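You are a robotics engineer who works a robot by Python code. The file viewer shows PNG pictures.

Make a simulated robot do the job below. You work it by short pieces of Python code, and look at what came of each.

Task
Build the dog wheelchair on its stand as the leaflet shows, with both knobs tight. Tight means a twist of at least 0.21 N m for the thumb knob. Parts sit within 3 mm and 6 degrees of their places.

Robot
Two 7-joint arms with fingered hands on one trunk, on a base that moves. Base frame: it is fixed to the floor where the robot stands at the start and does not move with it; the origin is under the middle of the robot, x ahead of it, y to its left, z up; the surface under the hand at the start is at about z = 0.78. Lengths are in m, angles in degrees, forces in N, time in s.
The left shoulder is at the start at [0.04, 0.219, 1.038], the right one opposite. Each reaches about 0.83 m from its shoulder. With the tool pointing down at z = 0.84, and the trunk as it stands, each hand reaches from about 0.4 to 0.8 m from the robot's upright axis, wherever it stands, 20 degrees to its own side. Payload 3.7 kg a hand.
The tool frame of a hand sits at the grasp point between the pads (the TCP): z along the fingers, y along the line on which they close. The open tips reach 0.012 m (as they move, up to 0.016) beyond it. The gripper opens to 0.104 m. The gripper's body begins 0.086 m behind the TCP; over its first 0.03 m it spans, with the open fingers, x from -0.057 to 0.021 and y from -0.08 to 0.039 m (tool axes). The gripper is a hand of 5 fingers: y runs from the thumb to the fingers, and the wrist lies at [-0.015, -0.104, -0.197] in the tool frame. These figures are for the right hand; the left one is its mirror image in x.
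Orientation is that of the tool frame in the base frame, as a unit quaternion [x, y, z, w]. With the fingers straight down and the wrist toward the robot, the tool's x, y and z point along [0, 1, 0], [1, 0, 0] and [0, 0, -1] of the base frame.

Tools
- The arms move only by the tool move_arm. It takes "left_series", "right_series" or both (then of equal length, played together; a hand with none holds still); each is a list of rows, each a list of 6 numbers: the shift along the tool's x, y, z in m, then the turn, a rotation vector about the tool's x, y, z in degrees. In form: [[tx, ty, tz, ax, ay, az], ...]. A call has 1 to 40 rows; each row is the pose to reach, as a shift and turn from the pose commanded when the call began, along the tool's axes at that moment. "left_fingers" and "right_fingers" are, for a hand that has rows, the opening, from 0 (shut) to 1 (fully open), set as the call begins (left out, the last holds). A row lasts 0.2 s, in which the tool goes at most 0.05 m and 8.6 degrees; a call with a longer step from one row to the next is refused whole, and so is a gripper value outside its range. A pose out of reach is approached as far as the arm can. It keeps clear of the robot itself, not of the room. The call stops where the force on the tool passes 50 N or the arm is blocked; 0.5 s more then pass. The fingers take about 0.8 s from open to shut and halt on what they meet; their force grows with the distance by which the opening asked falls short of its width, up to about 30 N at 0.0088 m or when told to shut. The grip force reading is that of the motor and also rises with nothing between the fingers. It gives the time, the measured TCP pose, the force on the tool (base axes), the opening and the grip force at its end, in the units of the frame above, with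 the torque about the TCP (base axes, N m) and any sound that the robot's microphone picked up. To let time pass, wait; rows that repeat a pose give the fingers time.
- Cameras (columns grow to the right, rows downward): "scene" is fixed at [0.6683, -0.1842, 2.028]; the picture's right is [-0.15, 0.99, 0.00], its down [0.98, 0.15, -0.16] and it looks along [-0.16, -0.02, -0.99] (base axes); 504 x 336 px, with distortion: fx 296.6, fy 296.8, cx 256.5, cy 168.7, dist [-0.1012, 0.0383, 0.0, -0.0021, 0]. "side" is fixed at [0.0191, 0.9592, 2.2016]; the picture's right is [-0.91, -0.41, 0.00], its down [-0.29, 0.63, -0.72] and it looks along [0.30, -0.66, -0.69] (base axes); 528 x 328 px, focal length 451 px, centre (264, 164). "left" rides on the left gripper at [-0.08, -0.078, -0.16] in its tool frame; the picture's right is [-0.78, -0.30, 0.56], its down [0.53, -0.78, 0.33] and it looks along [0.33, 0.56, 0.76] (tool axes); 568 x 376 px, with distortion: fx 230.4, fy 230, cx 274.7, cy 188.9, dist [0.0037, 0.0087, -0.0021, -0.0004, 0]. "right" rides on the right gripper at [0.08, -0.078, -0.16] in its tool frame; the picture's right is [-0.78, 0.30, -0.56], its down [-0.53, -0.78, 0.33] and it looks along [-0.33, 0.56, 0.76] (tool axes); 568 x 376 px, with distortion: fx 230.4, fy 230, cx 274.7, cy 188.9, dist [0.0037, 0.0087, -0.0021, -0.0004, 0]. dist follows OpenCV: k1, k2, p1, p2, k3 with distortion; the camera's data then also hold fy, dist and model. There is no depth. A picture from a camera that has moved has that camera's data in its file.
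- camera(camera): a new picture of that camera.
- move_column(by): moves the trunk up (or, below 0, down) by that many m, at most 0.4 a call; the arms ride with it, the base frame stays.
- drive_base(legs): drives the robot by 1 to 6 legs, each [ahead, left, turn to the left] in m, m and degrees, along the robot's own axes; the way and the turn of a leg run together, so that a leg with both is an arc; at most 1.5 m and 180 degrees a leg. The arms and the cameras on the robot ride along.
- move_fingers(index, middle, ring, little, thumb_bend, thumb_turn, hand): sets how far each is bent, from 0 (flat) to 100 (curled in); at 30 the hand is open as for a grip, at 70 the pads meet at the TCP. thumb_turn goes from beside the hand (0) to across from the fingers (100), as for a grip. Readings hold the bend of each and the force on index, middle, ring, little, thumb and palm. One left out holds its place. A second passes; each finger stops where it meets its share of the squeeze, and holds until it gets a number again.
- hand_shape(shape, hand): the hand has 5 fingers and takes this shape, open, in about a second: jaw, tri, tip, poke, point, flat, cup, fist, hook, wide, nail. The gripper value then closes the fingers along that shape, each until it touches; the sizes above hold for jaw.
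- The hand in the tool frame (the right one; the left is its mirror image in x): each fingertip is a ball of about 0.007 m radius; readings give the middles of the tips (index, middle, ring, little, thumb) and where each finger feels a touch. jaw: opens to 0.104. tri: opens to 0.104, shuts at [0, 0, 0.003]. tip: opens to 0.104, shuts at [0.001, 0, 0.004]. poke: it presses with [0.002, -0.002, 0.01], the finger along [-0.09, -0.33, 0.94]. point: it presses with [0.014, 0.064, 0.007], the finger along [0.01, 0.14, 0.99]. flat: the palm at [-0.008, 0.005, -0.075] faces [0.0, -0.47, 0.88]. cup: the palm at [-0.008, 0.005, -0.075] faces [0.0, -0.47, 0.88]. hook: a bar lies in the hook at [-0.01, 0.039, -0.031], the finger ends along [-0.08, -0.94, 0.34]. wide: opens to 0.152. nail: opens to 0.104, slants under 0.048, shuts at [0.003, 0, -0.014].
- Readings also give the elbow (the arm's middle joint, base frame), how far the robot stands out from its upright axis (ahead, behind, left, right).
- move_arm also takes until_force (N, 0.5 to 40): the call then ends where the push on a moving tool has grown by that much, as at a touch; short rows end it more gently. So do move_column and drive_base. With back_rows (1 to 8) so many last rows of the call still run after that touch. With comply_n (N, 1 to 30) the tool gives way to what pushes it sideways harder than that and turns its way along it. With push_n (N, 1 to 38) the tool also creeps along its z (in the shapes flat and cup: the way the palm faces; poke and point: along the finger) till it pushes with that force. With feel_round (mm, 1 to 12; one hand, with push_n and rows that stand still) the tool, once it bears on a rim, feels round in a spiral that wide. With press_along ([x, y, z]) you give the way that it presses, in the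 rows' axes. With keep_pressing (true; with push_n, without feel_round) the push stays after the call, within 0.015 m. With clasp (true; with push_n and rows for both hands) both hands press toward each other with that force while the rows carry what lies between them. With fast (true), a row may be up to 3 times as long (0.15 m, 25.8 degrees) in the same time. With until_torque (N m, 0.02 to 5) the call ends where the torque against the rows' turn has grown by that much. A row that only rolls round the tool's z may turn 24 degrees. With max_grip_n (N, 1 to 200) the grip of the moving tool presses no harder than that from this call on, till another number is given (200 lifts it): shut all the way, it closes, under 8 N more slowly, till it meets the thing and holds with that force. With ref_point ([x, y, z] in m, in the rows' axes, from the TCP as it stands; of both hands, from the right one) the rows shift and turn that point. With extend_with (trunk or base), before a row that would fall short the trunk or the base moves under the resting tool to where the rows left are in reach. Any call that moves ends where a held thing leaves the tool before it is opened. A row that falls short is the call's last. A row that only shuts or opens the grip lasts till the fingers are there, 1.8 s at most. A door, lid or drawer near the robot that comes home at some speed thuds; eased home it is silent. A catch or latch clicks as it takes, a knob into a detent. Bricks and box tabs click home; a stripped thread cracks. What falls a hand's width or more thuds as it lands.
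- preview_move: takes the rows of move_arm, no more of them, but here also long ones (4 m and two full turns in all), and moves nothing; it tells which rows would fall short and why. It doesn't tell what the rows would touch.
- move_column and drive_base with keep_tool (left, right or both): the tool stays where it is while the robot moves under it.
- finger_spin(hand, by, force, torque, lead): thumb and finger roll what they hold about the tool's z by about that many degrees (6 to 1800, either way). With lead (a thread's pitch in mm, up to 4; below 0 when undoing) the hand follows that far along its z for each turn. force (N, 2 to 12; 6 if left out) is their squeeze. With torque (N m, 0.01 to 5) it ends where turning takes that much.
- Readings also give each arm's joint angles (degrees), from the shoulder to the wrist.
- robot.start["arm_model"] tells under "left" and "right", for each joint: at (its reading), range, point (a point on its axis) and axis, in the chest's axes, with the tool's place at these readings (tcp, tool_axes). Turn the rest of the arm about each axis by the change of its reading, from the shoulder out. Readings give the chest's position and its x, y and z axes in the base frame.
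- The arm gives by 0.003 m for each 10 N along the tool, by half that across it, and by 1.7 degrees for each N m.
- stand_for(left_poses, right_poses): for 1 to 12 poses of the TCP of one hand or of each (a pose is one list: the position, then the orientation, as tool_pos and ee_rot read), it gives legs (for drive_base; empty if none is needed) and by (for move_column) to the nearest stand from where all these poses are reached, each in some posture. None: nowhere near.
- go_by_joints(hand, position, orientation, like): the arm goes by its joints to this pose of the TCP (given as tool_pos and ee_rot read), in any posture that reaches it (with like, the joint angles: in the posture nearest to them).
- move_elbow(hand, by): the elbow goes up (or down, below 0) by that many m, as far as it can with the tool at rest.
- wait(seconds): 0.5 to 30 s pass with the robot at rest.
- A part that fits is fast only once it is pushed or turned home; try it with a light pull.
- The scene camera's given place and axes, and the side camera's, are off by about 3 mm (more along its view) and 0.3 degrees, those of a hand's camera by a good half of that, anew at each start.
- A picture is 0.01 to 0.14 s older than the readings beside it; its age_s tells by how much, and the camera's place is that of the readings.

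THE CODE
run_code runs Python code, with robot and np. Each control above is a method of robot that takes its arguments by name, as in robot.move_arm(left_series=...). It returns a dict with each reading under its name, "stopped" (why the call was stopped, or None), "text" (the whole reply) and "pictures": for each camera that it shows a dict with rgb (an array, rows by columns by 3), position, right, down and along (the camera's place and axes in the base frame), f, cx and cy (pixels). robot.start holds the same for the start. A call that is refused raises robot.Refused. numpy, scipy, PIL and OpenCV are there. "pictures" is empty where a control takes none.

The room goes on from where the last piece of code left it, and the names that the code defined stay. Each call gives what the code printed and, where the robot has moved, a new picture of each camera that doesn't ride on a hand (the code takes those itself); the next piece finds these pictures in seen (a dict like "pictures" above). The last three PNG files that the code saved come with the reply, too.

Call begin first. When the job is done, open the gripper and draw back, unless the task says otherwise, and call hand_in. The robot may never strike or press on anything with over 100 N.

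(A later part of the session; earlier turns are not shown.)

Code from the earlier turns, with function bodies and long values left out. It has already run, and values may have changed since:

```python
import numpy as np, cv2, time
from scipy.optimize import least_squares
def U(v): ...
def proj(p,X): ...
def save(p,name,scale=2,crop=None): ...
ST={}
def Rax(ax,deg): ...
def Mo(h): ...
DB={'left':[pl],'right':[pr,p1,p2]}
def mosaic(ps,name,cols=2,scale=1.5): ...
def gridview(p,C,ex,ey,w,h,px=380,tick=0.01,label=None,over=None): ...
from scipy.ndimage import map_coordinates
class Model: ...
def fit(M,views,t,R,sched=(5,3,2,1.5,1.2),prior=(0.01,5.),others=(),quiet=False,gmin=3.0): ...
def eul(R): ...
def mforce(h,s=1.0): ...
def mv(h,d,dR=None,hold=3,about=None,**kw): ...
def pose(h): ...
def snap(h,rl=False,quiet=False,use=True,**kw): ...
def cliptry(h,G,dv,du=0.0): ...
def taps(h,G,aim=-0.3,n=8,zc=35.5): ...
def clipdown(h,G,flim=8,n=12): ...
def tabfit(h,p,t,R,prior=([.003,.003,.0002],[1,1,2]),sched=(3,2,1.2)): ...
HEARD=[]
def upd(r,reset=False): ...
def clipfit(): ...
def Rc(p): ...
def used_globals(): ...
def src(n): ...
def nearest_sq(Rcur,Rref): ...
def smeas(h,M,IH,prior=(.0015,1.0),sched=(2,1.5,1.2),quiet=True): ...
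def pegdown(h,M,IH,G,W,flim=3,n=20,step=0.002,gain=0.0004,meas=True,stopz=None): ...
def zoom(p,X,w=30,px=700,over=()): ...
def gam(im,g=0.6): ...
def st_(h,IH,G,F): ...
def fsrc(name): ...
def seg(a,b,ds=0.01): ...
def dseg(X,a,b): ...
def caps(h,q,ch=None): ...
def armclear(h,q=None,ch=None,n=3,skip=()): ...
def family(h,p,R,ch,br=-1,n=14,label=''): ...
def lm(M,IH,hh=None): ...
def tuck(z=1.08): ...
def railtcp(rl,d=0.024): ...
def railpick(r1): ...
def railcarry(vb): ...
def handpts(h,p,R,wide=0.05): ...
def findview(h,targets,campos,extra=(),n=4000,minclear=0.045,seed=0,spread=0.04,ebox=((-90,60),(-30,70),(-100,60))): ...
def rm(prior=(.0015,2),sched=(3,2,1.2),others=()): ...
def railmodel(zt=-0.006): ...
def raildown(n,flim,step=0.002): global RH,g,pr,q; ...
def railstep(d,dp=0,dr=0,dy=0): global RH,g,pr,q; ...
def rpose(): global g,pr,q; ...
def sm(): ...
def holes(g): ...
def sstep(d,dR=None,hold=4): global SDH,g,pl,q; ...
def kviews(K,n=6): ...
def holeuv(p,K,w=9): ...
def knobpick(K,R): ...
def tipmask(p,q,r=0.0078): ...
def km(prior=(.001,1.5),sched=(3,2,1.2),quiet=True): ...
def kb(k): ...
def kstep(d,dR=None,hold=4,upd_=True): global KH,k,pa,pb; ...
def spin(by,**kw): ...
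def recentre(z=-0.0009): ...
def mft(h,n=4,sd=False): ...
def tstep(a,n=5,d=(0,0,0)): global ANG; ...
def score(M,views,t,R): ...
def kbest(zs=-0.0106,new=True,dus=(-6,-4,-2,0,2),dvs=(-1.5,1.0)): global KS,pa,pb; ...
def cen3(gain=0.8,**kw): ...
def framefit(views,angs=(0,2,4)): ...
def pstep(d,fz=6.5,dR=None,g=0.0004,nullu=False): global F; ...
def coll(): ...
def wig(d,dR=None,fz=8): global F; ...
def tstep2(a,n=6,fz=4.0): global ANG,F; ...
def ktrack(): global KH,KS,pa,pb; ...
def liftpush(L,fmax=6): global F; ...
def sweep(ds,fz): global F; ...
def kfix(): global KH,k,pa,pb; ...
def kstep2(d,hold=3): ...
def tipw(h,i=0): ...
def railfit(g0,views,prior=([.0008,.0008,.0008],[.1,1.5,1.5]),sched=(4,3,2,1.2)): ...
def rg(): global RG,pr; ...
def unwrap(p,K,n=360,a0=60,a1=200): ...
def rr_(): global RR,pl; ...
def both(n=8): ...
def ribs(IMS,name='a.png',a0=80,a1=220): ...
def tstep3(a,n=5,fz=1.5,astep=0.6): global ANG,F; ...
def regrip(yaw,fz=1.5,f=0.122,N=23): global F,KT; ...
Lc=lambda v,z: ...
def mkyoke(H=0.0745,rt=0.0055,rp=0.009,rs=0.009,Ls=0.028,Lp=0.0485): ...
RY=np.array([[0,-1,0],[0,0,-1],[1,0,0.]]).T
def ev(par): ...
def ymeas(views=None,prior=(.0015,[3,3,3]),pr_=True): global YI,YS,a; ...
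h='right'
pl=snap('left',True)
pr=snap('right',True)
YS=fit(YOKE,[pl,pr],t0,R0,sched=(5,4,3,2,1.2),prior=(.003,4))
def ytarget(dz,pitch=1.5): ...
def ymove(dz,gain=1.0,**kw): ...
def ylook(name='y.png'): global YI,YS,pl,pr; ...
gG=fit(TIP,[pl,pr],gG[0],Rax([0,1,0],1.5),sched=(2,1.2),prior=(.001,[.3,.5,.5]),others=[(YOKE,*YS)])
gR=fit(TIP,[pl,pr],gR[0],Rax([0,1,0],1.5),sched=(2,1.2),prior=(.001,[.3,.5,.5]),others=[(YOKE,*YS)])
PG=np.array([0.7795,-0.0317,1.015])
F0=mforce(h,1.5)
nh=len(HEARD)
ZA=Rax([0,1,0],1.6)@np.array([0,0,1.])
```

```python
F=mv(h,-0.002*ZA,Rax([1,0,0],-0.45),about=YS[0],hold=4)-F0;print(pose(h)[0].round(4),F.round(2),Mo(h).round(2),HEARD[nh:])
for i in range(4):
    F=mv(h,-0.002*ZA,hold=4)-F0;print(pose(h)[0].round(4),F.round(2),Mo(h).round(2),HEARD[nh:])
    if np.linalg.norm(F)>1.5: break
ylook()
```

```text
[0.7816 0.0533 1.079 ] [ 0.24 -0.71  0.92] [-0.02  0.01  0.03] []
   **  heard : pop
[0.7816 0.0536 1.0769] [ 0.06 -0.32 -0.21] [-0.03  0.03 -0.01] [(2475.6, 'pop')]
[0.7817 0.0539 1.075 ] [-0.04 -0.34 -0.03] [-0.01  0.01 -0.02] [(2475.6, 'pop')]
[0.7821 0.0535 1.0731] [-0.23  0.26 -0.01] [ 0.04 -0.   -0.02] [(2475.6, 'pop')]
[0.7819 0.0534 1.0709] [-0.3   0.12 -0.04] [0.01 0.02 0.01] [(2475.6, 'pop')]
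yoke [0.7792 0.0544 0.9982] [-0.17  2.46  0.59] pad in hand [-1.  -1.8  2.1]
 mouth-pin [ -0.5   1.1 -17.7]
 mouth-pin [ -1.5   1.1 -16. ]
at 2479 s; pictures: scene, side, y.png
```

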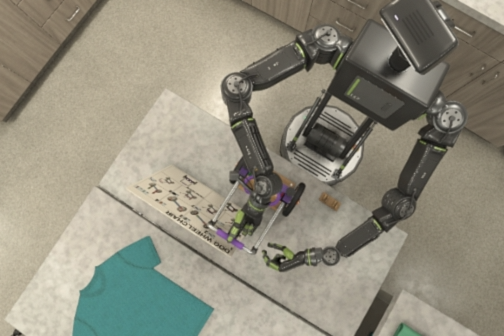

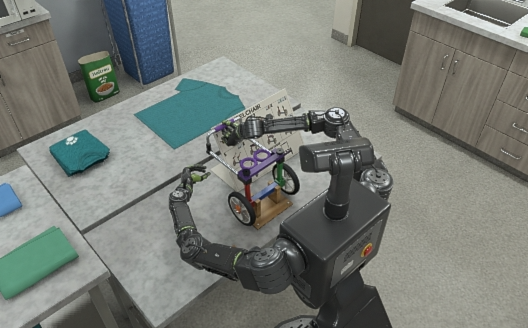

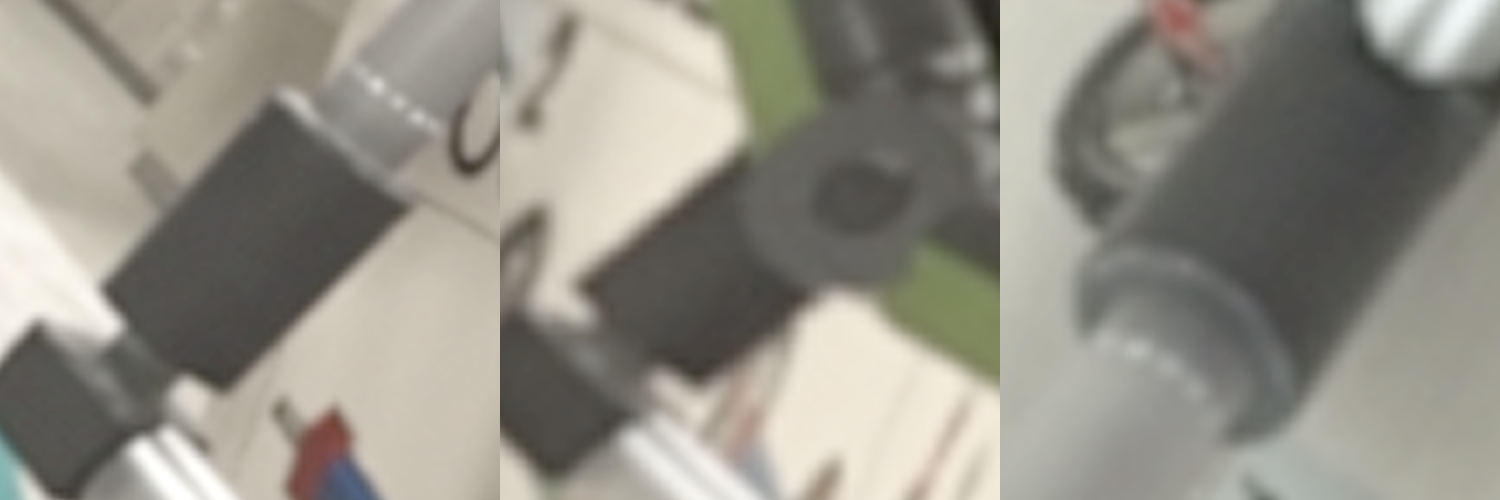

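```python
print(HEARD)
fsrc('src')
import re
k=0
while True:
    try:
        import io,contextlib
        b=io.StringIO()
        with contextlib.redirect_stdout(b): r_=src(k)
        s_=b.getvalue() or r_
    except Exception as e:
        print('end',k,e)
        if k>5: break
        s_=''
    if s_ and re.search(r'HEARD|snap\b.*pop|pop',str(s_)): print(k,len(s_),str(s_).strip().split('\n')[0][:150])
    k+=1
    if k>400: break
```

```text
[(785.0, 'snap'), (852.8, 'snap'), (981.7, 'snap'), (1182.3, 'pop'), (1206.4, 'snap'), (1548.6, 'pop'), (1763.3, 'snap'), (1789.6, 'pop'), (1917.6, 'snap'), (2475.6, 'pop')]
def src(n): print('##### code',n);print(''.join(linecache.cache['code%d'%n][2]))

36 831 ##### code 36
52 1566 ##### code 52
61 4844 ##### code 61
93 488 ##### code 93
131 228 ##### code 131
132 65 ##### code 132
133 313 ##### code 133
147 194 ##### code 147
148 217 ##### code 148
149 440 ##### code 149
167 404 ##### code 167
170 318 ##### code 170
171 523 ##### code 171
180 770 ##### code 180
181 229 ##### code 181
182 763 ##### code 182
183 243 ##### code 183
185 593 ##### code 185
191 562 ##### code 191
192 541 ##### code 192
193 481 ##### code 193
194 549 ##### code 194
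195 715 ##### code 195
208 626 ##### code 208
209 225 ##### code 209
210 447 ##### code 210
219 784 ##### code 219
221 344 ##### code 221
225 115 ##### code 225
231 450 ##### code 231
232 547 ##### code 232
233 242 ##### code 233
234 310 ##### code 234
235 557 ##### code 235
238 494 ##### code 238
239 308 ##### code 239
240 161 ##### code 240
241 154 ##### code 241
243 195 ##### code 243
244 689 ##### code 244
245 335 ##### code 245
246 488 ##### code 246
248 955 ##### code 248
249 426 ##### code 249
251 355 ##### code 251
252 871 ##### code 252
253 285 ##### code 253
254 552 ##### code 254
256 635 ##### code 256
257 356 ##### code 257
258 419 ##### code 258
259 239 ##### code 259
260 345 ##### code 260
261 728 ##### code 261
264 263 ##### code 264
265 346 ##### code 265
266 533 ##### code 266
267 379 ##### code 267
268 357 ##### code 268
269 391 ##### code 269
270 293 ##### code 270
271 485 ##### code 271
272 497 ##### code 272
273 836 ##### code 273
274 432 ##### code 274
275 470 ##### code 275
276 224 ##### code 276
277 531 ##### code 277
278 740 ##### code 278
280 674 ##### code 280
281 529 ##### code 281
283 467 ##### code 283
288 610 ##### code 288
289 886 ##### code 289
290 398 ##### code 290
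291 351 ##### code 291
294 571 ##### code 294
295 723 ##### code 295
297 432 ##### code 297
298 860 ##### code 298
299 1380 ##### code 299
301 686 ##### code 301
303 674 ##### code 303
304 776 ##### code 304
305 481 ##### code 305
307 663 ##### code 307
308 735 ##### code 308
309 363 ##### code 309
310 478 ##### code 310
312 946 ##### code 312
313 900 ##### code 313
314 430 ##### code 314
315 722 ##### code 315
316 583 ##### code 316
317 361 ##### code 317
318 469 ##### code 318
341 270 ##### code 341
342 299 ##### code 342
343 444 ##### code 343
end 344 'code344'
at 2479 s; pictures: none, as the robot has not moved
```

```python
L=DB['left'];print(len(L),[p.get('t') for p in L[-7:]],list(L[-1].keys()))
pB,pA=L[-2],L[-1];p00=L[-4]
d1=np.abs(pA['rgb'].astype(int)-pB['rgb'].astype(int)).sum(2);d0=np.abs(pB['rgb'].astype(int)-p00['rgb'].astype(int)).sum(2)
mosaic([np.dstack([np.clip(d*2,0,255).astype(np.uint8)]*3) for d in(d0,d1)],'a.png',2,1.4)
for nm,p in(('-4',L[-4]),('-3',L[-3]),('-2',L[-2]),('-1',L[-1])):
    p=dict(p);p['position']=L[-4]['position']
    for k_ in('right','down','along'): p[k_]=L[-4][k_]
    out=[]
    for g0 in(gG,gR):
        RR_=Model();RR_.box([-0.009,-0.009,-0.014],[0.009,0.009,0.0]);RR_.cyl([-0.17,0,-0.007],[-0.0095,0,-0.007],0.006)
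        g_=fit(RR_,[p],g0[0],g0[1],sched=(2,1.2),prior=([.0002,.002,.002],[.1,.5,.8]),quiet=True);out.append(((g_[0]*1e3).round(1),eul(g_[1]).round(2)))
    print(nm,out)
save(pA,'b.png',2)
```

```text
774 [None, None, None, None, None, None, None] ['position', 'right', 'down', 'along', 'f', 'cx', 'cy', 'fy', 'dist', 'model', 'age_s', 'rgb', 'T', 'tool', 'corr', 'hand', 'pv', 'tips', 'shape', 'mask', 'g', 'tool0', 'dx']
-4 [(array([778.1, -30.5, 992.5]), array([-0.15,  1.57, -0.06])), (array([781.2, 136.9, 991.9]), array([ 0.18,  1.03, -0.08]))]
-3 [(array([778.1, -30.2, 992.5]), array([-0.19,  1.58, -0.06])), (array([781.2, 137. , 991.9]), array([ 0.05,  1.09, -0.08]))]
-2 [(array([778.1, -29.2, 992.6]), array([-0.22,  1.5 , -0.06])), (array([781.2, 136.9, 991.9]), array([ 0.11,  1.06, -0.08]))]
-1 [(array([778.1, -29.5, 992.4]), array([-0.16,  1.5 , -0.06])), (array([781.2, 138.2, 991.6]), array([ 0.17,  1.18, -0.08]))]
at 2479 s; pictures: a.png, b.png
```

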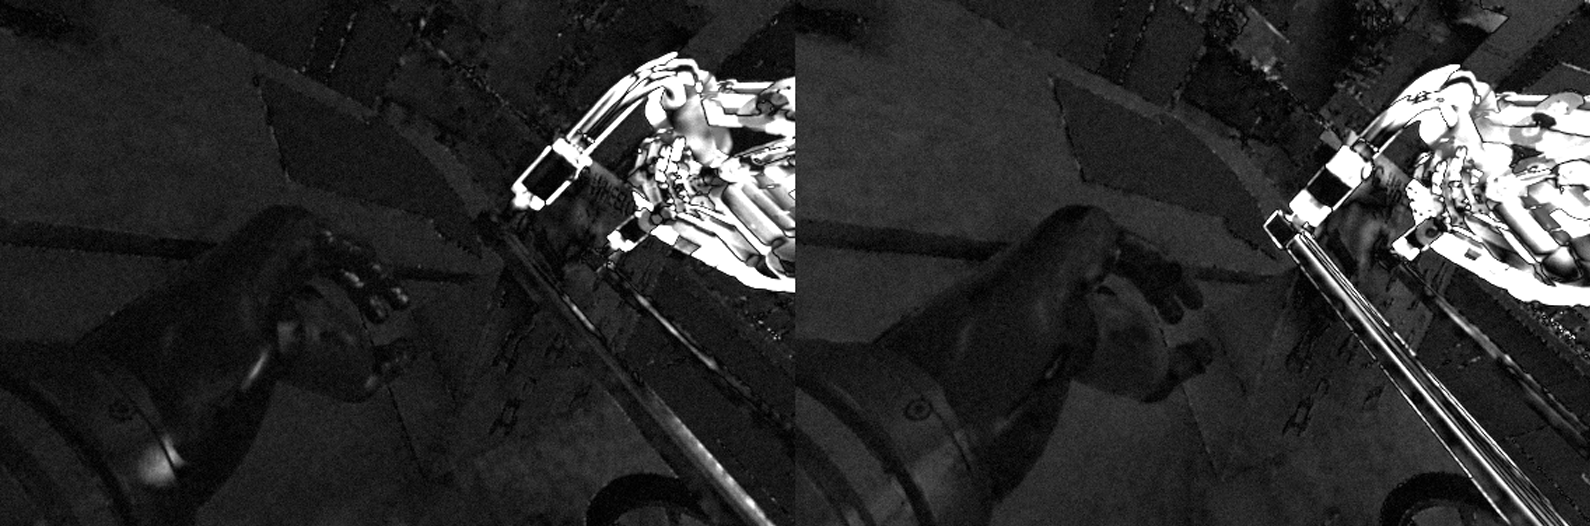

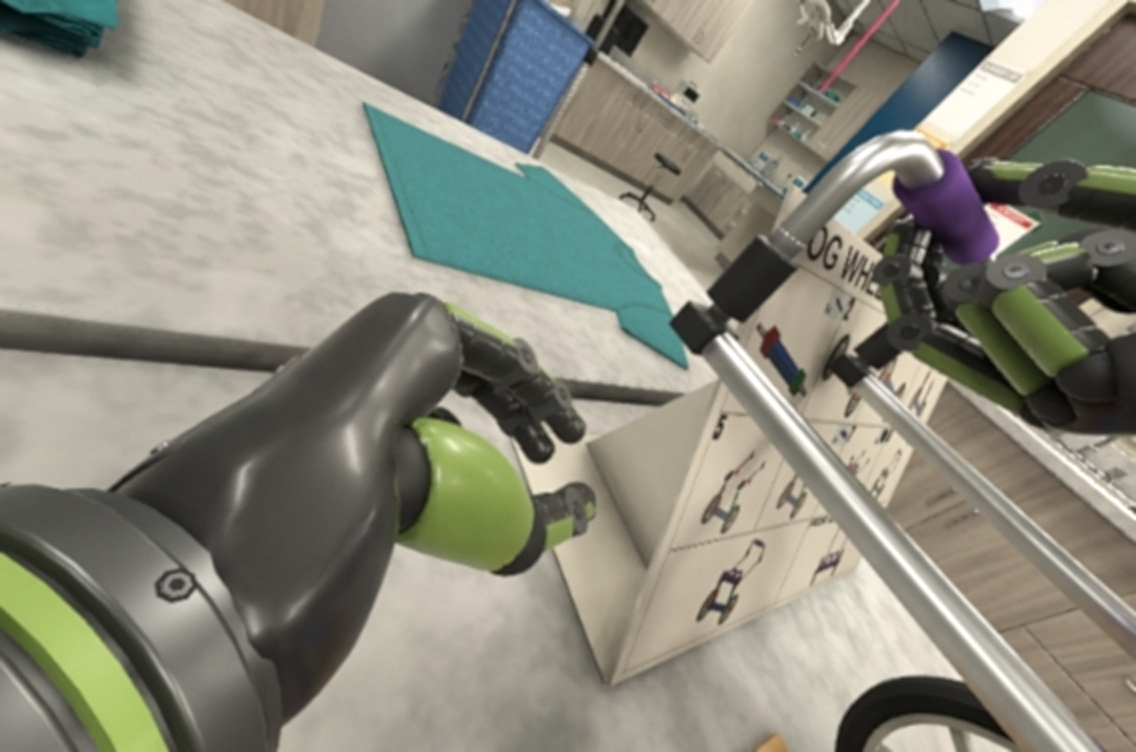

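```python
fsrc('upd')
nh=len(HEARD);F=np.zeros(3)
def tipz():
    global pl
    pl=snap('left',True,quiet=True)
    g_=fit(RR_,[pl],gR[0]+[0,0.001,0],gR[1],sched=(3,2,1.2),prior=([.001,.0002,.003],[.1,1,.1]),quiet=True);return (g_[0]*1e3).round(1),eul(g_[1])[1].round(2)
for i in range(8):
    c=np.clip(np.where(np.abs(F)>0.45,F,0)*[1,1,0]*0.0005,-0.0005,0.0005)
    F=mv(h,c-0.001*ZA,hold=6)-F0;print(pose(h)[0].round(4),F.round(2),Mo(h).round(2),tipz(),HEARD[nh:])
    if np.linalg.norm(F)>1.3 or len(HEARD)>nh: break
ylook()
```

```text
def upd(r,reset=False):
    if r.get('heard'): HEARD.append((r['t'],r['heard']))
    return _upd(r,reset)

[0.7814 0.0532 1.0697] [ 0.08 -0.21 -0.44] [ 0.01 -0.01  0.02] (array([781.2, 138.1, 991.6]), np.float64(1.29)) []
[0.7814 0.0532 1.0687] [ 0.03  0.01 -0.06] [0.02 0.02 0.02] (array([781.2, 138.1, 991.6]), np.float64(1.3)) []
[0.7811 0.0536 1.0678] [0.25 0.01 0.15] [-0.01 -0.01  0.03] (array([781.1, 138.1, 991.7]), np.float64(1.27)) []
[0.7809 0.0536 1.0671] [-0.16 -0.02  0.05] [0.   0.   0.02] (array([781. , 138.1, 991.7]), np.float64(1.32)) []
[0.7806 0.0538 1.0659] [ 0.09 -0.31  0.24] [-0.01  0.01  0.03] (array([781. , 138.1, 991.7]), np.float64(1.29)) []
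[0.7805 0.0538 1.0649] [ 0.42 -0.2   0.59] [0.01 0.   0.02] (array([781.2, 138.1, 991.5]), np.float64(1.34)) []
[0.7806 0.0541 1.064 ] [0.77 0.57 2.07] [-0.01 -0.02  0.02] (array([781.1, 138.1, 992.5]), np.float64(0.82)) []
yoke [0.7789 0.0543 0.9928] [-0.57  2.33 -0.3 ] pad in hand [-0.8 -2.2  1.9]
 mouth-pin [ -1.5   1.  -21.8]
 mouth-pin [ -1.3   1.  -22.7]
at 2489 s; pictures: scene, side, y.png
```

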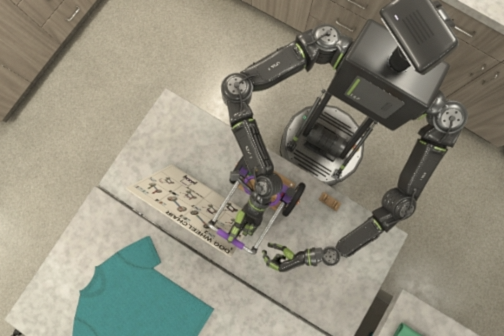

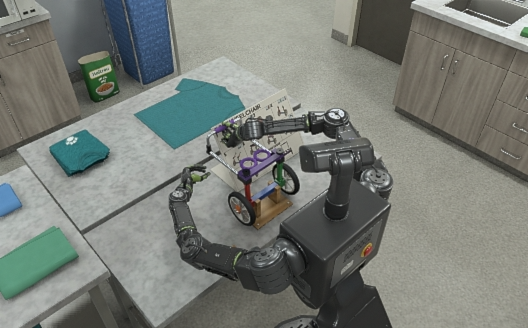

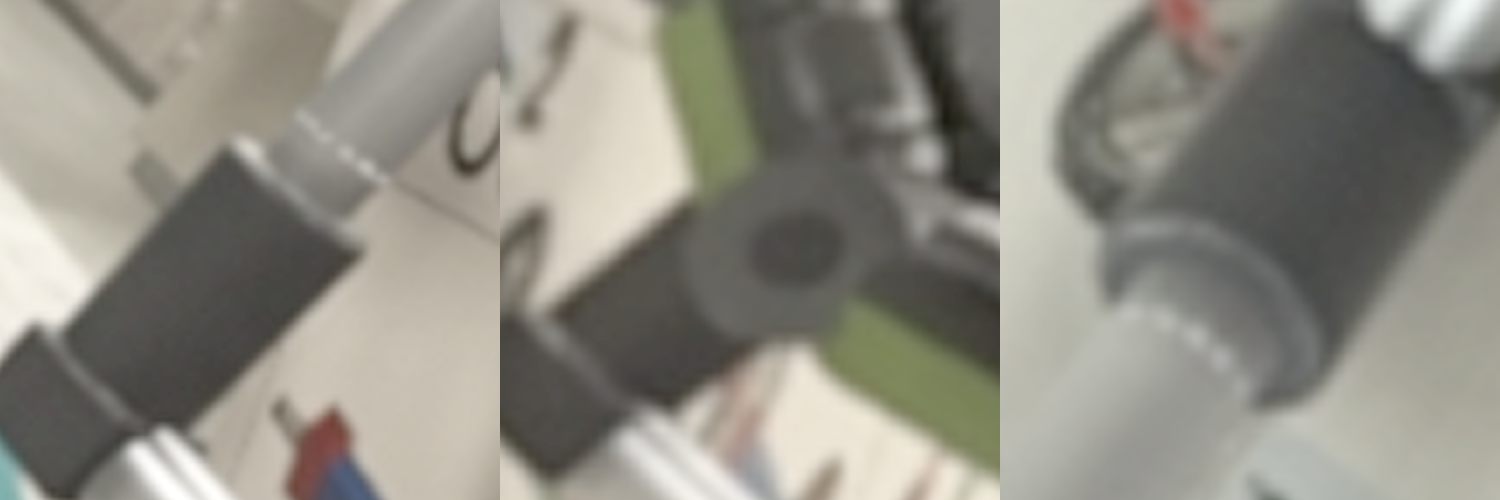

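```python
nh=len(HEARD)
def tipz():
    global pl
    pl=snap('left',True,quiet=True)
    g_=fit(RT_,[pl],gR[0]+[0,0.001,0],gR[1],sched=(3,2,1.2),prior=([.0005,.0002,.003],[.1,1,.1]),quiet=True);return (g_[0]*1e3).round(1),eul(g_[1])[1].round(2)
RT_=Model();RT_.cyl([-0.17,0,-0.007],[-0.02,0,-0.007],0.006)
print(tipz())
for i in range(6):
    c=np.clip(np.where(np.abs(F)>0.45,F,0)*[0.6,1,0]*0.0004,-0.0004,0.0004)
    F=mv(h,c-0.0008*ZA,hold=5)-F0;print(pose(h)[0].round(4),F.round(2),Mo(h).round(2),tipz(),ST['right_finger forces'][:5],HEARD[nh:])
    if F[2]>4.5 or np.linalg.norm(F[:2])>1.8 or len(HEARD)>nh: break
ylook()
```

```text
(array([781.1, 138.1, 993.3]), np.float64(0.44))
[0.7807 0.0542 1.0634] [0.66 0.69 3.05] [-0.03 -0.04 -0.01] (array([781.1, 138.1, 992.9]), np.float64(0.55)) [5.4, 7.1, 0.0, 0.2, 14.8] []
[0.7809 0.0545 1.0626] [0.25 1.03 3.36] [-0.03  0.02 -0.01] (array([781.1, 138.1, 992.9]), np.float64(0.54)) [5.2, 7.0, 0.1, 0.0, 14.7] []
[0.7808 0.0549 1.0618] [0.55 0.37 3.79] [-0.    0.03  0.01] (array([781.1, 138.1, 992.6]), np.float64(0.63)) [5.0, 6.4, 0.0, 0.0, 14.8] []
[0.781  0.0549 1.0616] [0.67 0.21 5.07] [-0.05 -0.   -0.03] (array([781.1, 138.1, 992.4]), np.float64(0.67)) [5.0, 5.8, 0.0, 0.1, 15.0] []
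yoke [0.7793 0.0541 0.9918] [-0.44  2.37 -0.36] pad in hand [-0.8 -2.7  1.6]
 mouth-pin [ -0.9   0.8 -22.7]
 mouth-pin [ -1.1   0.8 -23.8]
at 2495 s; pictures: scene, side, y.png
```

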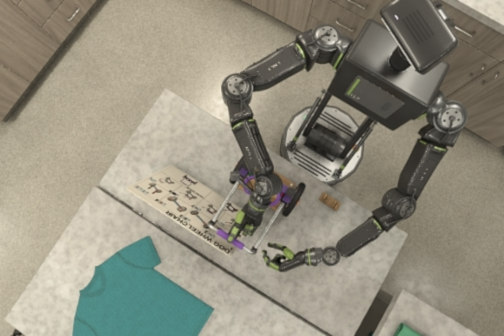

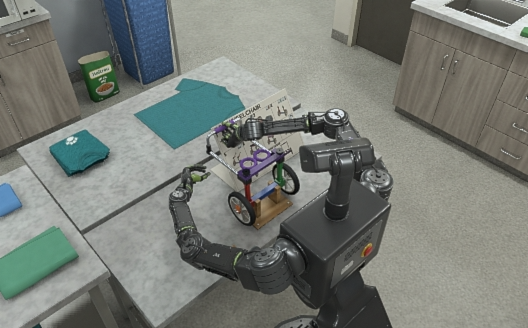

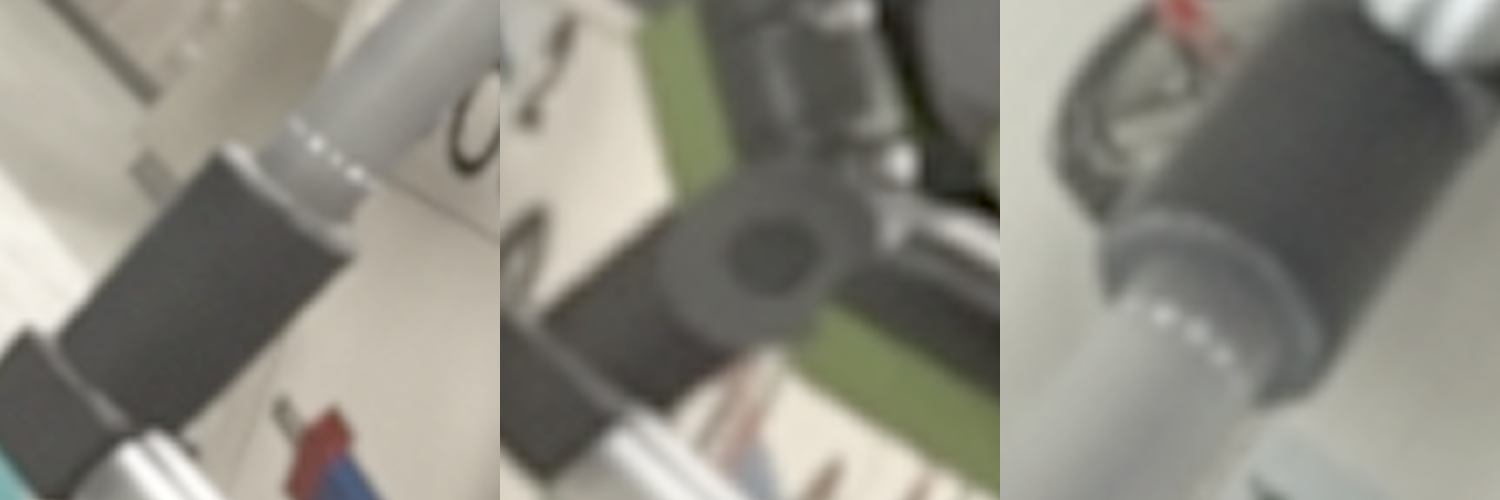

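```python
for i in range(5):
    c=np.clip(np.where(np.abs(F)>0.45,F,0)*[0.6,1,0]*0.0004,-0.0004,0.0004)
    F=mv(h,c+0.0009*ZA,hold=5)-F0;print(pose(h)[0].round(4),F.round(2),tipz(),HEARD[nh:])
    if F[2]<1.2: break
fsrc('gridview')
Ln=U([0.5762,0,1]);Lc=lambda v,z:np.array([0.2289+0.5762*z,v,z])
# the pictures taken so far which see the leaflet's panels from nearest
def bestviews(X,n=3):
    c=[]
    for hh in('left','right'):
        for p in DB[hh]:
            cc=(X-p['position'])@Rc(p)
            if cc[2]<0.05: continue
            uv=proj(p,X)[0]
            if not(60<uv[0]<508 and 50<uv[1]<326) or not p['mask'][int(uv[1]),int(uv[0])]: continue
            d=X-p['position'];nn=U([1,0,-0.5762]);c.append((abs(U(d)@nn)/cc[2]**2,p))
    c.sort(key=lambda x:-x[0]);return c
for X in(Lc(-0.13,0.92),):
    c=bestviews(X);print([round(x[0],1) for x in c[:10]])
    mosaic([gridview(c[i][1],X,[0,-1,0],-Ln,0.46,0.32,1100,0) for i in(0,)],'a.png',1,1)
```

```text
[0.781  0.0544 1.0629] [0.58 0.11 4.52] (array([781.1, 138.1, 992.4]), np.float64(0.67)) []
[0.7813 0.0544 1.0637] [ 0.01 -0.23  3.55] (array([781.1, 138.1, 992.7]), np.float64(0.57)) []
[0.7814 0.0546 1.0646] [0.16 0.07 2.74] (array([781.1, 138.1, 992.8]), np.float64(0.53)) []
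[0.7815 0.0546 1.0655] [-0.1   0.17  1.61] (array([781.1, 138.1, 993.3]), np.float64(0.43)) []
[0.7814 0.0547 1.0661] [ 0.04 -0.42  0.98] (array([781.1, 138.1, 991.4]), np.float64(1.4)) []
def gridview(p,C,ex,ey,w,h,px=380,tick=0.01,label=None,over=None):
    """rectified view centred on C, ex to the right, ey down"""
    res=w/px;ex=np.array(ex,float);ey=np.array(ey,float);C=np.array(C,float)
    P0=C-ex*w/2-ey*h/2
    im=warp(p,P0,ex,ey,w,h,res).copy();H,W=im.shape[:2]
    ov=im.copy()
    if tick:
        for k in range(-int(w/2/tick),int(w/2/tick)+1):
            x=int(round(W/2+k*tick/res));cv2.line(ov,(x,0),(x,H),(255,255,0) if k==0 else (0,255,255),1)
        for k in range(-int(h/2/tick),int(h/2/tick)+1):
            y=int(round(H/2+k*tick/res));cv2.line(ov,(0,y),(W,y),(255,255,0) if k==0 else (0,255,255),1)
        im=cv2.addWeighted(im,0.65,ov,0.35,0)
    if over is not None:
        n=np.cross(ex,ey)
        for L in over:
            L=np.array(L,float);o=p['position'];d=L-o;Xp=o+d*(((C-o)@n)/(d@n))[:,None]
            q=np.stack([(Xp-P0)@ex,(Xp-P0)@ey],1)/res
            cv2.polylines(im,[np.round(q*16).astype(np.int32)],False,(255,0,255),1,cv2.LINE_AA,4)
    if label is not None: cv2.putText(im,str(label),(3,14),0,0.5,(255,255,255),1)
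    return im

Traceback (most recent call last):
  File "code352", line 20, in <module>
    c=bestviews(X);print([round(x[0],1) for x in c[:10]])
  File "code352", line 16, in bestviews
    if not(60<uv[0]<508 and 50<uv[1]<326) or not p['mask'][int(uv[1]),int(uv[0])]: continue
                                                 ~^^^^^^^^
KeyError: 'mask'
at 2501 s; pictures: scene, side
```

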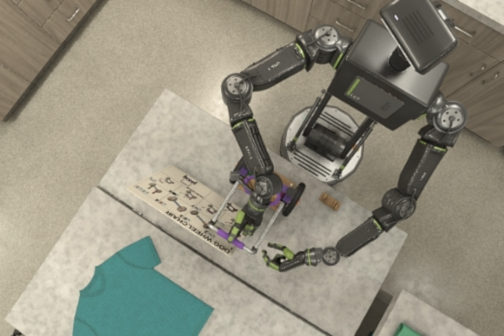

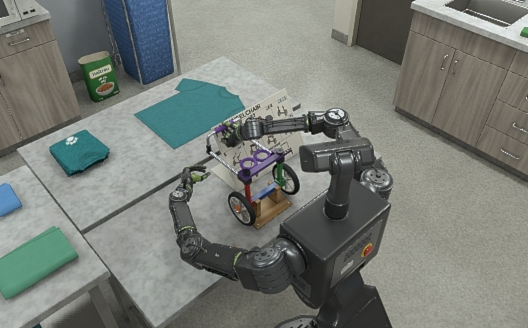

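```python
def bestviews(X,n=3):
    c=[]
    for hh in('left','right'):
        for p in DB[hh]:
            cc=(X-p['position'])@Rc(p)
            if cc[2]<0.05: continue
            uv=proj(p,X)[0]
            if not(60<uv[0]<508 and 50<uv[1]<326) or ('mask' in p and not p['mask'][int(uv[1]),int(uv[0])]): continue
            d=X-p['position'];nn=U([1,0,-0.5762]);c.append((abs(U(d)@nn)/cc[2]**2,p))
    c.sort(key=lambda x:-x[0]);return c
ims=[]
for z in(0.985,0.90,0.825):
    for v in(0.025,-0.08,-0.19,-0.295):
        X=Lc(v,z);c=bestviews(X)
        ims.append(gridview(c[0][1],X,[0,-1,0],-Ln,0.115,0.10,390,0))
mosaic(ims,'a.png',4,1)
```

```text
at 2501 s; pictures: a.png
```

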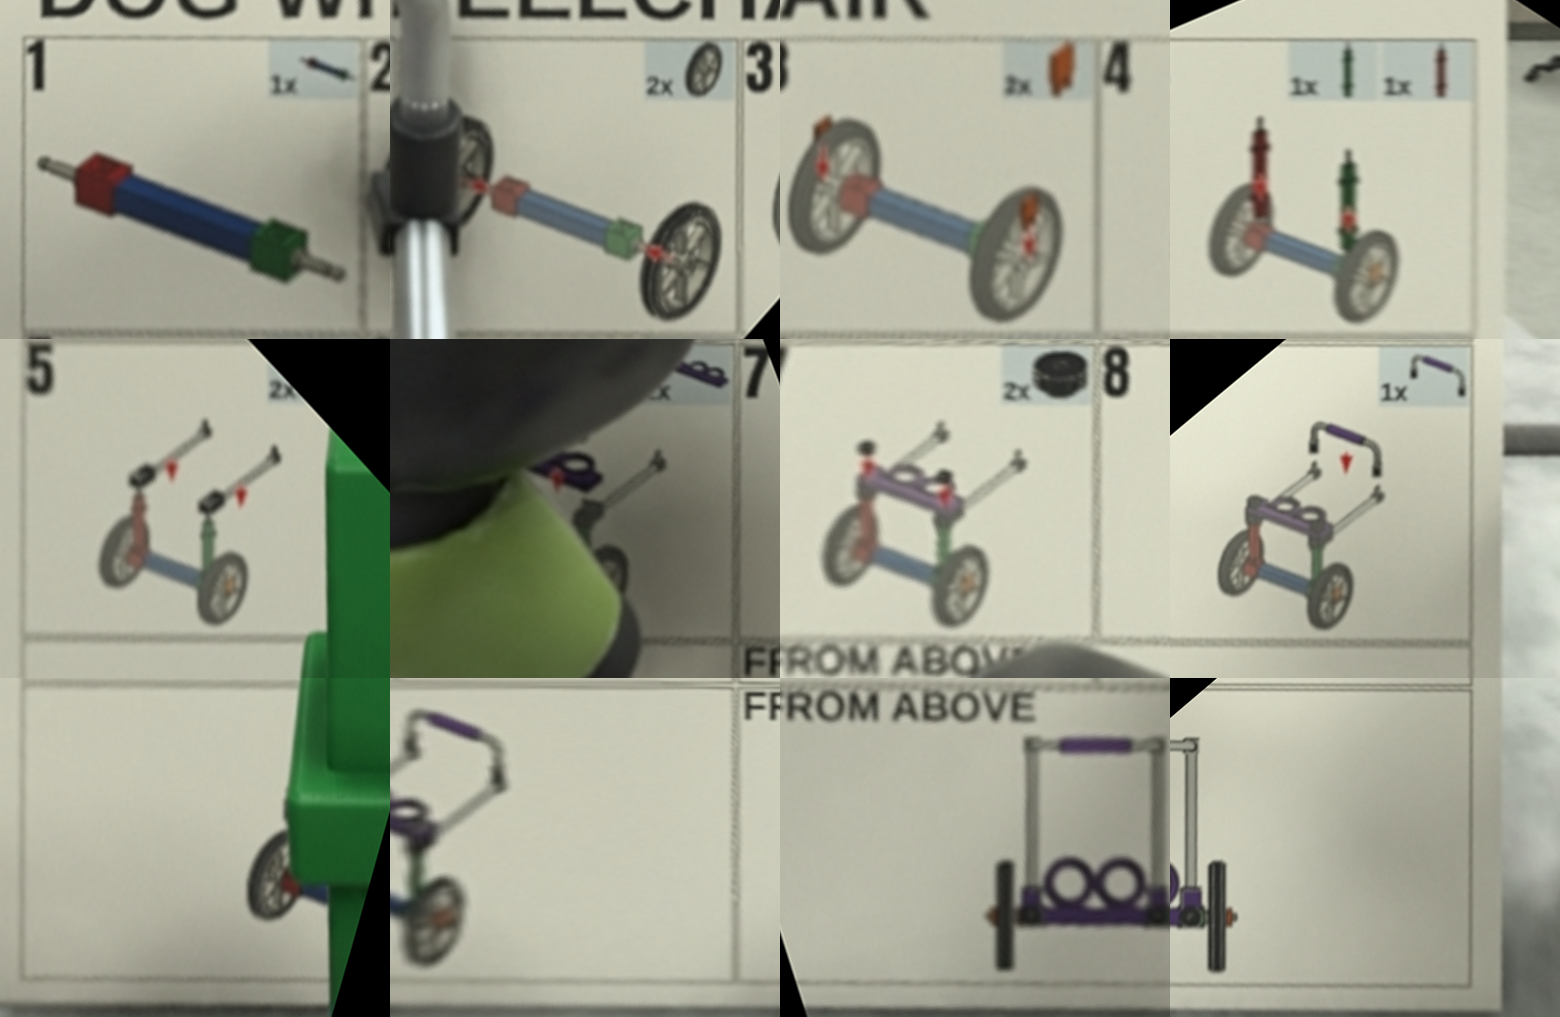

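```python
def shift1(pA,pB,X,Td,half=9,along=6):
    uv=proj(pB,X)[0];d=proj(pB,X+np.array(Td)*1e-4)[0]-uv;d/=np.linalg.norm(d);n=np.array([-d[1],d[0]])
    s=np.arange(-half,half+.01,0.25);o=np.arange(-along,along+1)
    def prof(p,sh):
        q=uv+n*(s+sh)[:,None,None]+d*o[None,:,None]
        return map_coordinates(p['rgb'].astype(float).mean(2),[q[...,1],q[...,0]],order=3,mode='nearest').mean(1)
    a=np.gradient(prof(pB,0));best=min(((np.sum((np.gradient(prof(pA,sh))-a)**2),sh) for sh in np.arange(-3,3,0.05)))
    J=[((proj(pB,X+np.eye(3)[i]*1e-3)[0]-uv)@n).round(2) for i in range(3)]
    return round(best[1],2),np.array(J)
print('red rail')
for u_ in(0.76,0.73,0.70,0.67,0.64,0.625):
    X=np.array([u_,0.137,0.985+(0.78-u_)*0.02]);print(u_,proj(pB,X)[0].round(),shift1(pA,pB,X,[1,0,0],half=14))
print('red block front edge',shift1(pA,pB,np.array([0.790,0.146,0.985]),[0,0,1],half=5,along=3))
print('green rail')
for u_ in(0.75,0.70,0.66,0.62):
    X=np.array([u_,-0.031,0.985+(0.78-u_)*0.02]);print(u_,proj(pB,X)[0].round(),shift1(pA,pB,X,[1,0,0]))
def shiftuv(pA,pB,uv,w=12):
    a=pB['rgb'].astype(np.float32).mean(2);b=pA['rgb'].astype(np.float32).mean(2)
    g=np.mgrid[-w:w+1,-w:w+1].astype(float)
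    A=map_coordinates(a,[g[0]+uv[1],g[1]+uv[0]],order=3)
    f=lambda x:(map_coordinates(b,[g[0]+uv[1]+x[1],g[1]+uv[0]+x[0]],order=3)-A-x[2]).ravel()
    return least_squares(f,[0.1,0.1,0],diff_step=None,x_scale=1).x[:2].round(2)
for nm,uv in(('wheel',(440,350)),('wheel2',(470,345)),('leaflet',(362,245)),('leaflet2',(360,300)),('shirt',(205,125)),('shirt2',(335,170)),('block',(345,165))): print(nm,shiftuv(pA,pB,uv))
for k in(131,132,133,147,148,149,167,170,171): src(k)
```

```text
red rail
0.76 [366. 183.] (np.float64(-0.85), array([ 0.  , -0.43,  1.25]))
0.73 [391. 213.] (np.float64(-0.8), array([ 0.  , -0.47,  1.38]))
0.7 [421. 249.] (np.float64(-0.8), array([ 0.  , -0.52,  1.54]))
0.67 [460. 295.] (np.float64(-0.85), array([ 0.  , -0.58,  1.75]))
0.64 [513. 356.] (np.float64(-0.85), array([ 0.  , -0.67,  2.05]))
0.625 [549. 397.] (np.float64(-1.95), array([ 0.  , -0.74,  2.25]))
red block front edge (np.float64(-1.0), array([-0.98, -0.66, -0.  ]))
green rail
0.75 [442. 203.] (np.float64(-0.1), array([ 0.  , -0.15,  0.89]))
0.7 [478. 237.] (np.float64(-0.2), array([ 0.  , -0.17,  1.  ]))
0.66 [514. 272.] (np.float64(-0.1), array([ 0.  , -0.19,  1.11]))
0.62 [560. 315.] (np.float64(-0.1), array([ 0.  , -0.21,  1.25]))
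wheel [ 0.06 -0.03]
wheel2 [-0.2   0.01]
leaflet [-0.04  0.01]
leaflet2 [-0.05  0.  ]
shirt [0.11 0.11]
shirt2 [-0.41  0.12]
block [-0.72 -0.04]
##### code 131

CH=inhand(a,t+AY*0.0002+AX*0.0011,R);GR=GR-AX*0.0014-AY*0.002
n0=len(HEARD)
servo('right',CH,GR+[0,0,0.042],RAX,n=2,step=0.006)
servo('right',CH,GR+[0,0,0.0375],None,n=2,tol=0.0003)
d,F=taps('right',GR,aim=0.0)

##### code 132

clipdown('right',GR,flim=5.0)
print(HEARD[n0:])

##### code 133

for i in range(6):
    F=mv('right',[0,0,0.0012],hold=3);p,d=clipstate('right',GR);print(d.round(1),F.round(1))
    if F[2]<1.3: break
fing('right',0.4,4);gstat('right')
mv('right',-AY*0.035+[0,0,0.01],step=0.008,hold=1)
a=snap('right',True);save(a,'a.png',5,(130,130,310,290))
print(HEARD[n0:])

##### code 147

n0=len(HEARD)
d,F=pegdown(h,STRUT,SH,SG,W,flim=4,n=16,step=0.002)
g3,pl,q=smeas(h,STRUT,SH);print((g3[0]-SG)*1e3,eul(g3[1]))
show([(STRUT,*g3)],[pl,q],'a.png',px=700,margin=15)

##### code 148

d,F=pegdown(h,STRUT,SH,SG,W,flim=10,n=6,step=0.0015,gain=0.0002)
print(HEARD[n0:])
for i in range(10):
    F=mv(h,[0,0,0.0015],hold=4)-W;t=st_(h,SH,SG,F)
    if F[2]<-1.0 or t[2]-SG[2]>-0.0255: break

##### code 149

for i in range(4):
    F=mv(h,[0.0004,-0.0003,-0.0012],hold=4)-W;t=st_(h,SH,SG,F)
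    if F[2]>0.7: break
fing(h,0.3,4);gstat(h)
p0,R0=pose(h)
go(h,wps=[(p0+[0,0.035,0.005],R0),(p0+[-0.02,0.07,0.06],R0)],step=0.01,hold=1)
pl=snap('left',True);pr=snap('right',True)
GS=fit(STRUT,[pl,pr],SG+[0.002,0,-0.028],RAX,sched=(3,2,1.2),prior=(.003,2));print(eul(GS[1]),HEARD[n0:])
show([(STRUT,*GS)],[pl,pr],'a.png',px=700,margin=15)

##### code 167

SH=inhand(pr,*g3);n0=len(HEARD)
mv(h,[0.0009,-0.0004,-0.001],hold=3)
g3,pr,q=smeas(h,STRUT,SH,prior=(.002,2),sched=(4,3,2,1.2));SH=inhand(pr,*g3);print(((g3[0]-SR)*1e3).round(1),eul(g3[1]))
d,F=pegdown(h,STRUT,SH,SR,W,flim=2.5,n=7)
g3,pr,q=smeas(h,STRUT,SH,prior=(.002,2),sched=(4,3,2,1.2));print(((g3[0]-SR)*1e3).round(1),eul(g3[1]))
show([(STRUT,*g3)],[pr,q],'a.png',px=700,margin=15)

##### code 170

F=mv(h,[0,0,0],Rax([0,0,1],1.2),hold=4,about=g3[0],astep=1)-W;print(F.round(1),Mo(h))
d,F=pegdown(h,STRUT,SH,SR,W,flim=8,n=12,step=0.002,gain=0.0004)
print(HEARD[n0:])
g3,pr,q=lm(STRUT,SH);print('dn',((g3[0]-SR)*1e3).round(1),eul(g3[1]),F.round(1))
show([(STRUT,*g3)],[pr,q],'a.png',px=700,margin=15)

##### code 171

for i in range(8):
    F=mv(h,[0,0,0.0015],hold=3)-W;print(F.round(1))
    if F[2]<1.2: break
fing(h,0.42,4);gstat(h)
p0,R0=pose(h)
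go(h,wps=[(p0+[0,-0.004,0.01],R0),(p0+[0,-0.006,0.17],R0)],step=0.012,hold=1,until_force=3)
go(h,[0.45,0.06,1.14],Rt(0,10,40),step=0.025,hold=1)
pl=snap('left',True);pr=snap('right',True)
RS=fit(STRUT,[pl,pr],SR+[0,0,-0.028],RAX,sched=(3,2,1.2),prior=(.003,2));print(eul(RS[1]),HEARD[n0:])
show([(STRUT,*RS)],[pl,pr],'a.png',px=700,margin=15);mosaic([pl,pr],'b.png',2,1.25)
at 2501 s; pictures: none, as the robot has not moved
```

```python
nh=len(HEARD)
def rsh():
    global pl
    pl=snap('left',True,quiet=True)
    X=lambda u_,v_:np.array([u_,v_,0.985+(0.78-u_)*0.02])
    return [float(shift1(pl,pB,X(u_,0.137),[1,0,0],half=14)[0]) for u_ in(0.76,0.70,0.64)],[float(shift1(pl,pB,X(u_,-0.031),[1,0,0])[0]) for u_ in(0.75,0.66)],float(shift1(pl,pB,np.array([0.790,0.146,0.985]),[0,0,1],half=5,along=3)[0])
print(rsh())
z0=pose(h)[0][2]
for i in range(16):
    c=np.clip(np.where(np.abs(F)>0.35,F,0)*[1,1,0]*0.0006,-0.0005,0.0005)
    F=mv(h,c+(0.001 if i<3 else 0.002)*ZA,hold=5)-F0;print(round((pose(h)[0][2]-z0)*1e3,1),F.round(2),rsh(),HEARD[nh:])
    if np.linalg.norm(F)>2.0 or len(HEARD)>nh or pose(h)[0][2]-z0>0.025: break
ylook()
```

```text
([-0.95, -0.9, -0.95], [-0.2, -0.15], -0.8)
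1.0 [-0.11 -0.    0.14] ([-0.6, -0.55, -0.65], [-0.0, -0.05], -0.65) []
1.6 [-0.48 -0.16 -0.18] ([-0.6, -0.6, -0.7], [-0.0, -0.0], -0.8) []
2.4 [-0.32 -0.07 -0.14] ([-0.6, -0.6, -0.7], [-0.0, -0.05], -0.75) []
4.3 [ 0.07 -0.31 -0.13] ([-0.65, -0.65, -0.7], [-0.05, -0.05], -0.85) []
6.1 [0.1  0.01 0.11] ([-0.6, -0.6, -0.7], [-0.05, -0.05], -0.75) []
8.2 [-0.05  0.04  0.  ] ([-0.5, -0.5, -0.6], [0.05, 0.05], -0.6) []
10.3 [0.01 0.01 0.09] ([-0.5, -0.5, -0.55], [0.05, -0.0], -0.6) []
12.4 [ 0.23 -0.27 -0.22] ([-0.5, -0.5, -0.55], [-0.0, -0.0], -0.6) []
14.2 [-0.23  0.05 -0.02] ([-0.45, -0.45, -0.55], [-0.0, -0.0], -0.45) []
16.1 [-0.11 -0.04 -0.37] ([-0.4, -0.4, -0.5], [-0.0, -0.05], -0.3) []
18.2 [-0.08 -0.25 -0.16] ([-0.3, -0.35, -0.5], [0.05, 0.05], -0.35) []
   **  heard : snap
20.2 [ 0.02 -0.21  0.14] ([-0.05, -0.0, -0.0], [-0.0, -0.0], -0.25) [(2516.7, 'snap')]
yoke [0.78   0.0545 1.0134] [-0.87  1.88 -0.01] pad in hand [-1.1 -1.8  1.2]
 mouth-pin [-0.8  1.2 -1.6]
 mouth-pin [ 0.3  1.2 -1.6]
at 2517 s; pictures: scene, side, y.png
```

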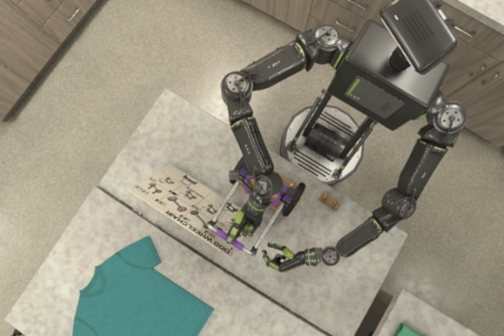

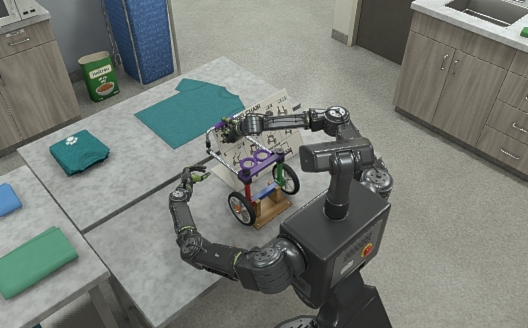

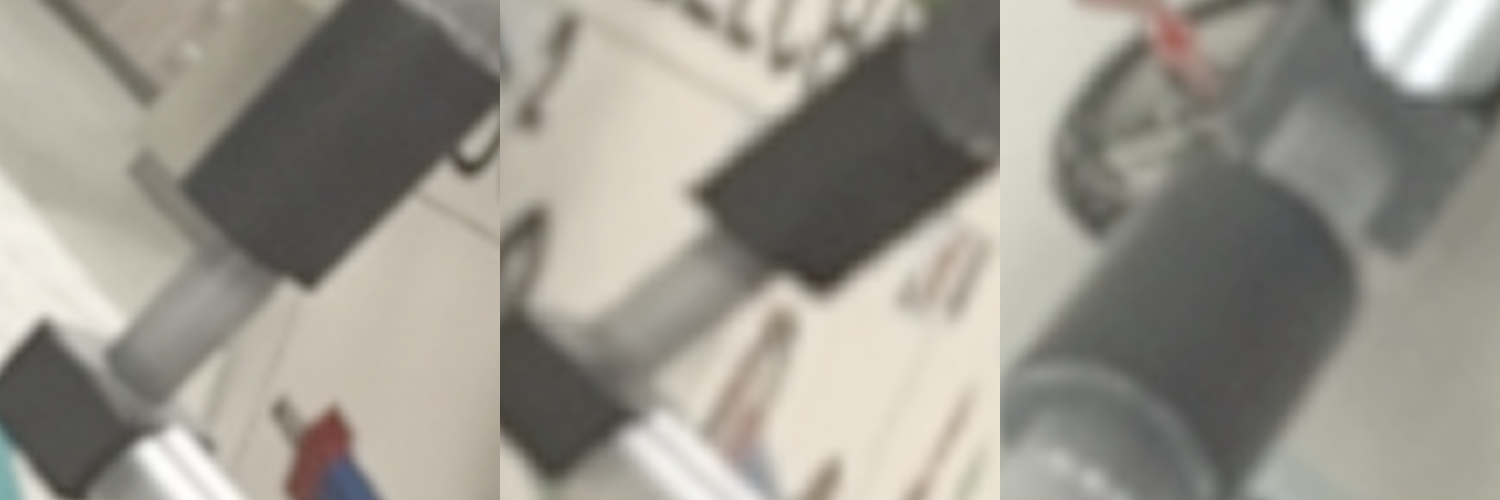

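```python
RDB=DB['right'][-9:]
for p in RDB: print(p['tool'][0].round(4),np.round(eul(p['tool'][1]@RY.T),2),p['dx'].round(2) if p['dx'] is not None else None)
TUBE=Model();TUBE.cyl([-0.15,0,-0.007],[-0.04,0,-0.007],0.006)
for p in RDB:
    out=[]
    for g0,nm in((gR,'red'),(gG,'green')):
        # only the sideways shift (v) is free
        t,R=fit(TUBE,[p],g0[0],g0[1],sched=(3,2,1.2),prior=([.00005,.003,.00005],[.02,.02,1.0]),quiet=True)
        out.append((nm,((t+R@[-0.06,0,0])[1]*1e3).round(2),((t+R@[-0.14,0,0])[1]*1e3).round(2)))
    print(p['tool'][0][2].round(4),out)
save(pr,'a.png',2.5)
```

```text
[0.7798 0.051  1.0949] [ 0.09  0.9  -0.41] [ 0.57 -0.45  0.43  0.07 -0.12 -0.11]
[0.78   0.051  1.0895] [0.6  1.94 0.28] [-0.96  0.44  0.27  0.03 -0.06 -0.08]
[0.7798 0.0521 1.0879] [0.6  1.96 0.26] [-0.68  0.61  0.48 -0.11 -0.07 -0.05]
[0.781  0.052  1.0886] [-0.26  2.07  0.27] [ 0.22  0.58  0.23  0.01 -0.1  -0.14]
[0.7805 0.0524 1.0809] [-0.24  2.06  0.31] [ 0.46 -0.13 -0.22 -0.11 -0.08 -0.13]
[0.7803 0.0527 1.0701] [-0.25  1.91 -0.1 ] [ 1.13 -0.09  0.6   0.04 -0.08 -0.06]
[0.7799 0.0538 1.0643] [-0.26  1.87 -0.16] [ 1.21 -0.59 -0.47  0.04 -0.08 -0.12]
[0.7806 0.0537 1.0628] [-0.33  1.76 -0.19] [-0.31  0.71  0.4   0.03 -0.11 -0.12]
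[0.7812 0.0533 1.0853] [-0.27  1.89 -0.12] [ 0.21  0.15 -0.25 -0.02 -0.02 -0.05]
1.0949 [('red', np.float64(139.69), np.float64(140.9)), ('green', np.float64(-29.9), np.float64(-29.23))]
1.0895 [('red', np.float64(139.82), np.float64(140.93)), ('green', np.float64(-29.9), np.float64(-29.21))]
1.0879 [('red', np.float64(139.78), np.float64(140.94)), ('green', np.float64(-29.9), np.float64(-29.13))]
1.0886 [('red', np.float64(139.7), np.float64(140.95)), ('green', np.float64(-29.85), np.float64(-29.25))]
1.0809 [('red', np.float64(136.89), np.float64(138.43)), ('green', np.float64(-33.1), np.float64(-32.89))]
1.0701 [('red', np.float64(137.13), np.float64(138.56)), ('green', np.float64(-33.18), np.float64(-32.34))]
1.0643 [('red', np.float64(136.76), np.float64(138.12)), ('green', np.float64(-33.51), np.float64(-32.2))]
1.0628 [('red', np.float64(136.08), np.float64(137.64)), ('green', np.float64(-33.55), np.float64(-32.22))]
1.0853 [('red', np.float64(137.17), np.float64(138.46)), ('green', np.float64(-32.91), np.float64(-33.08))]
at 2517 s; pictures: a.png
```

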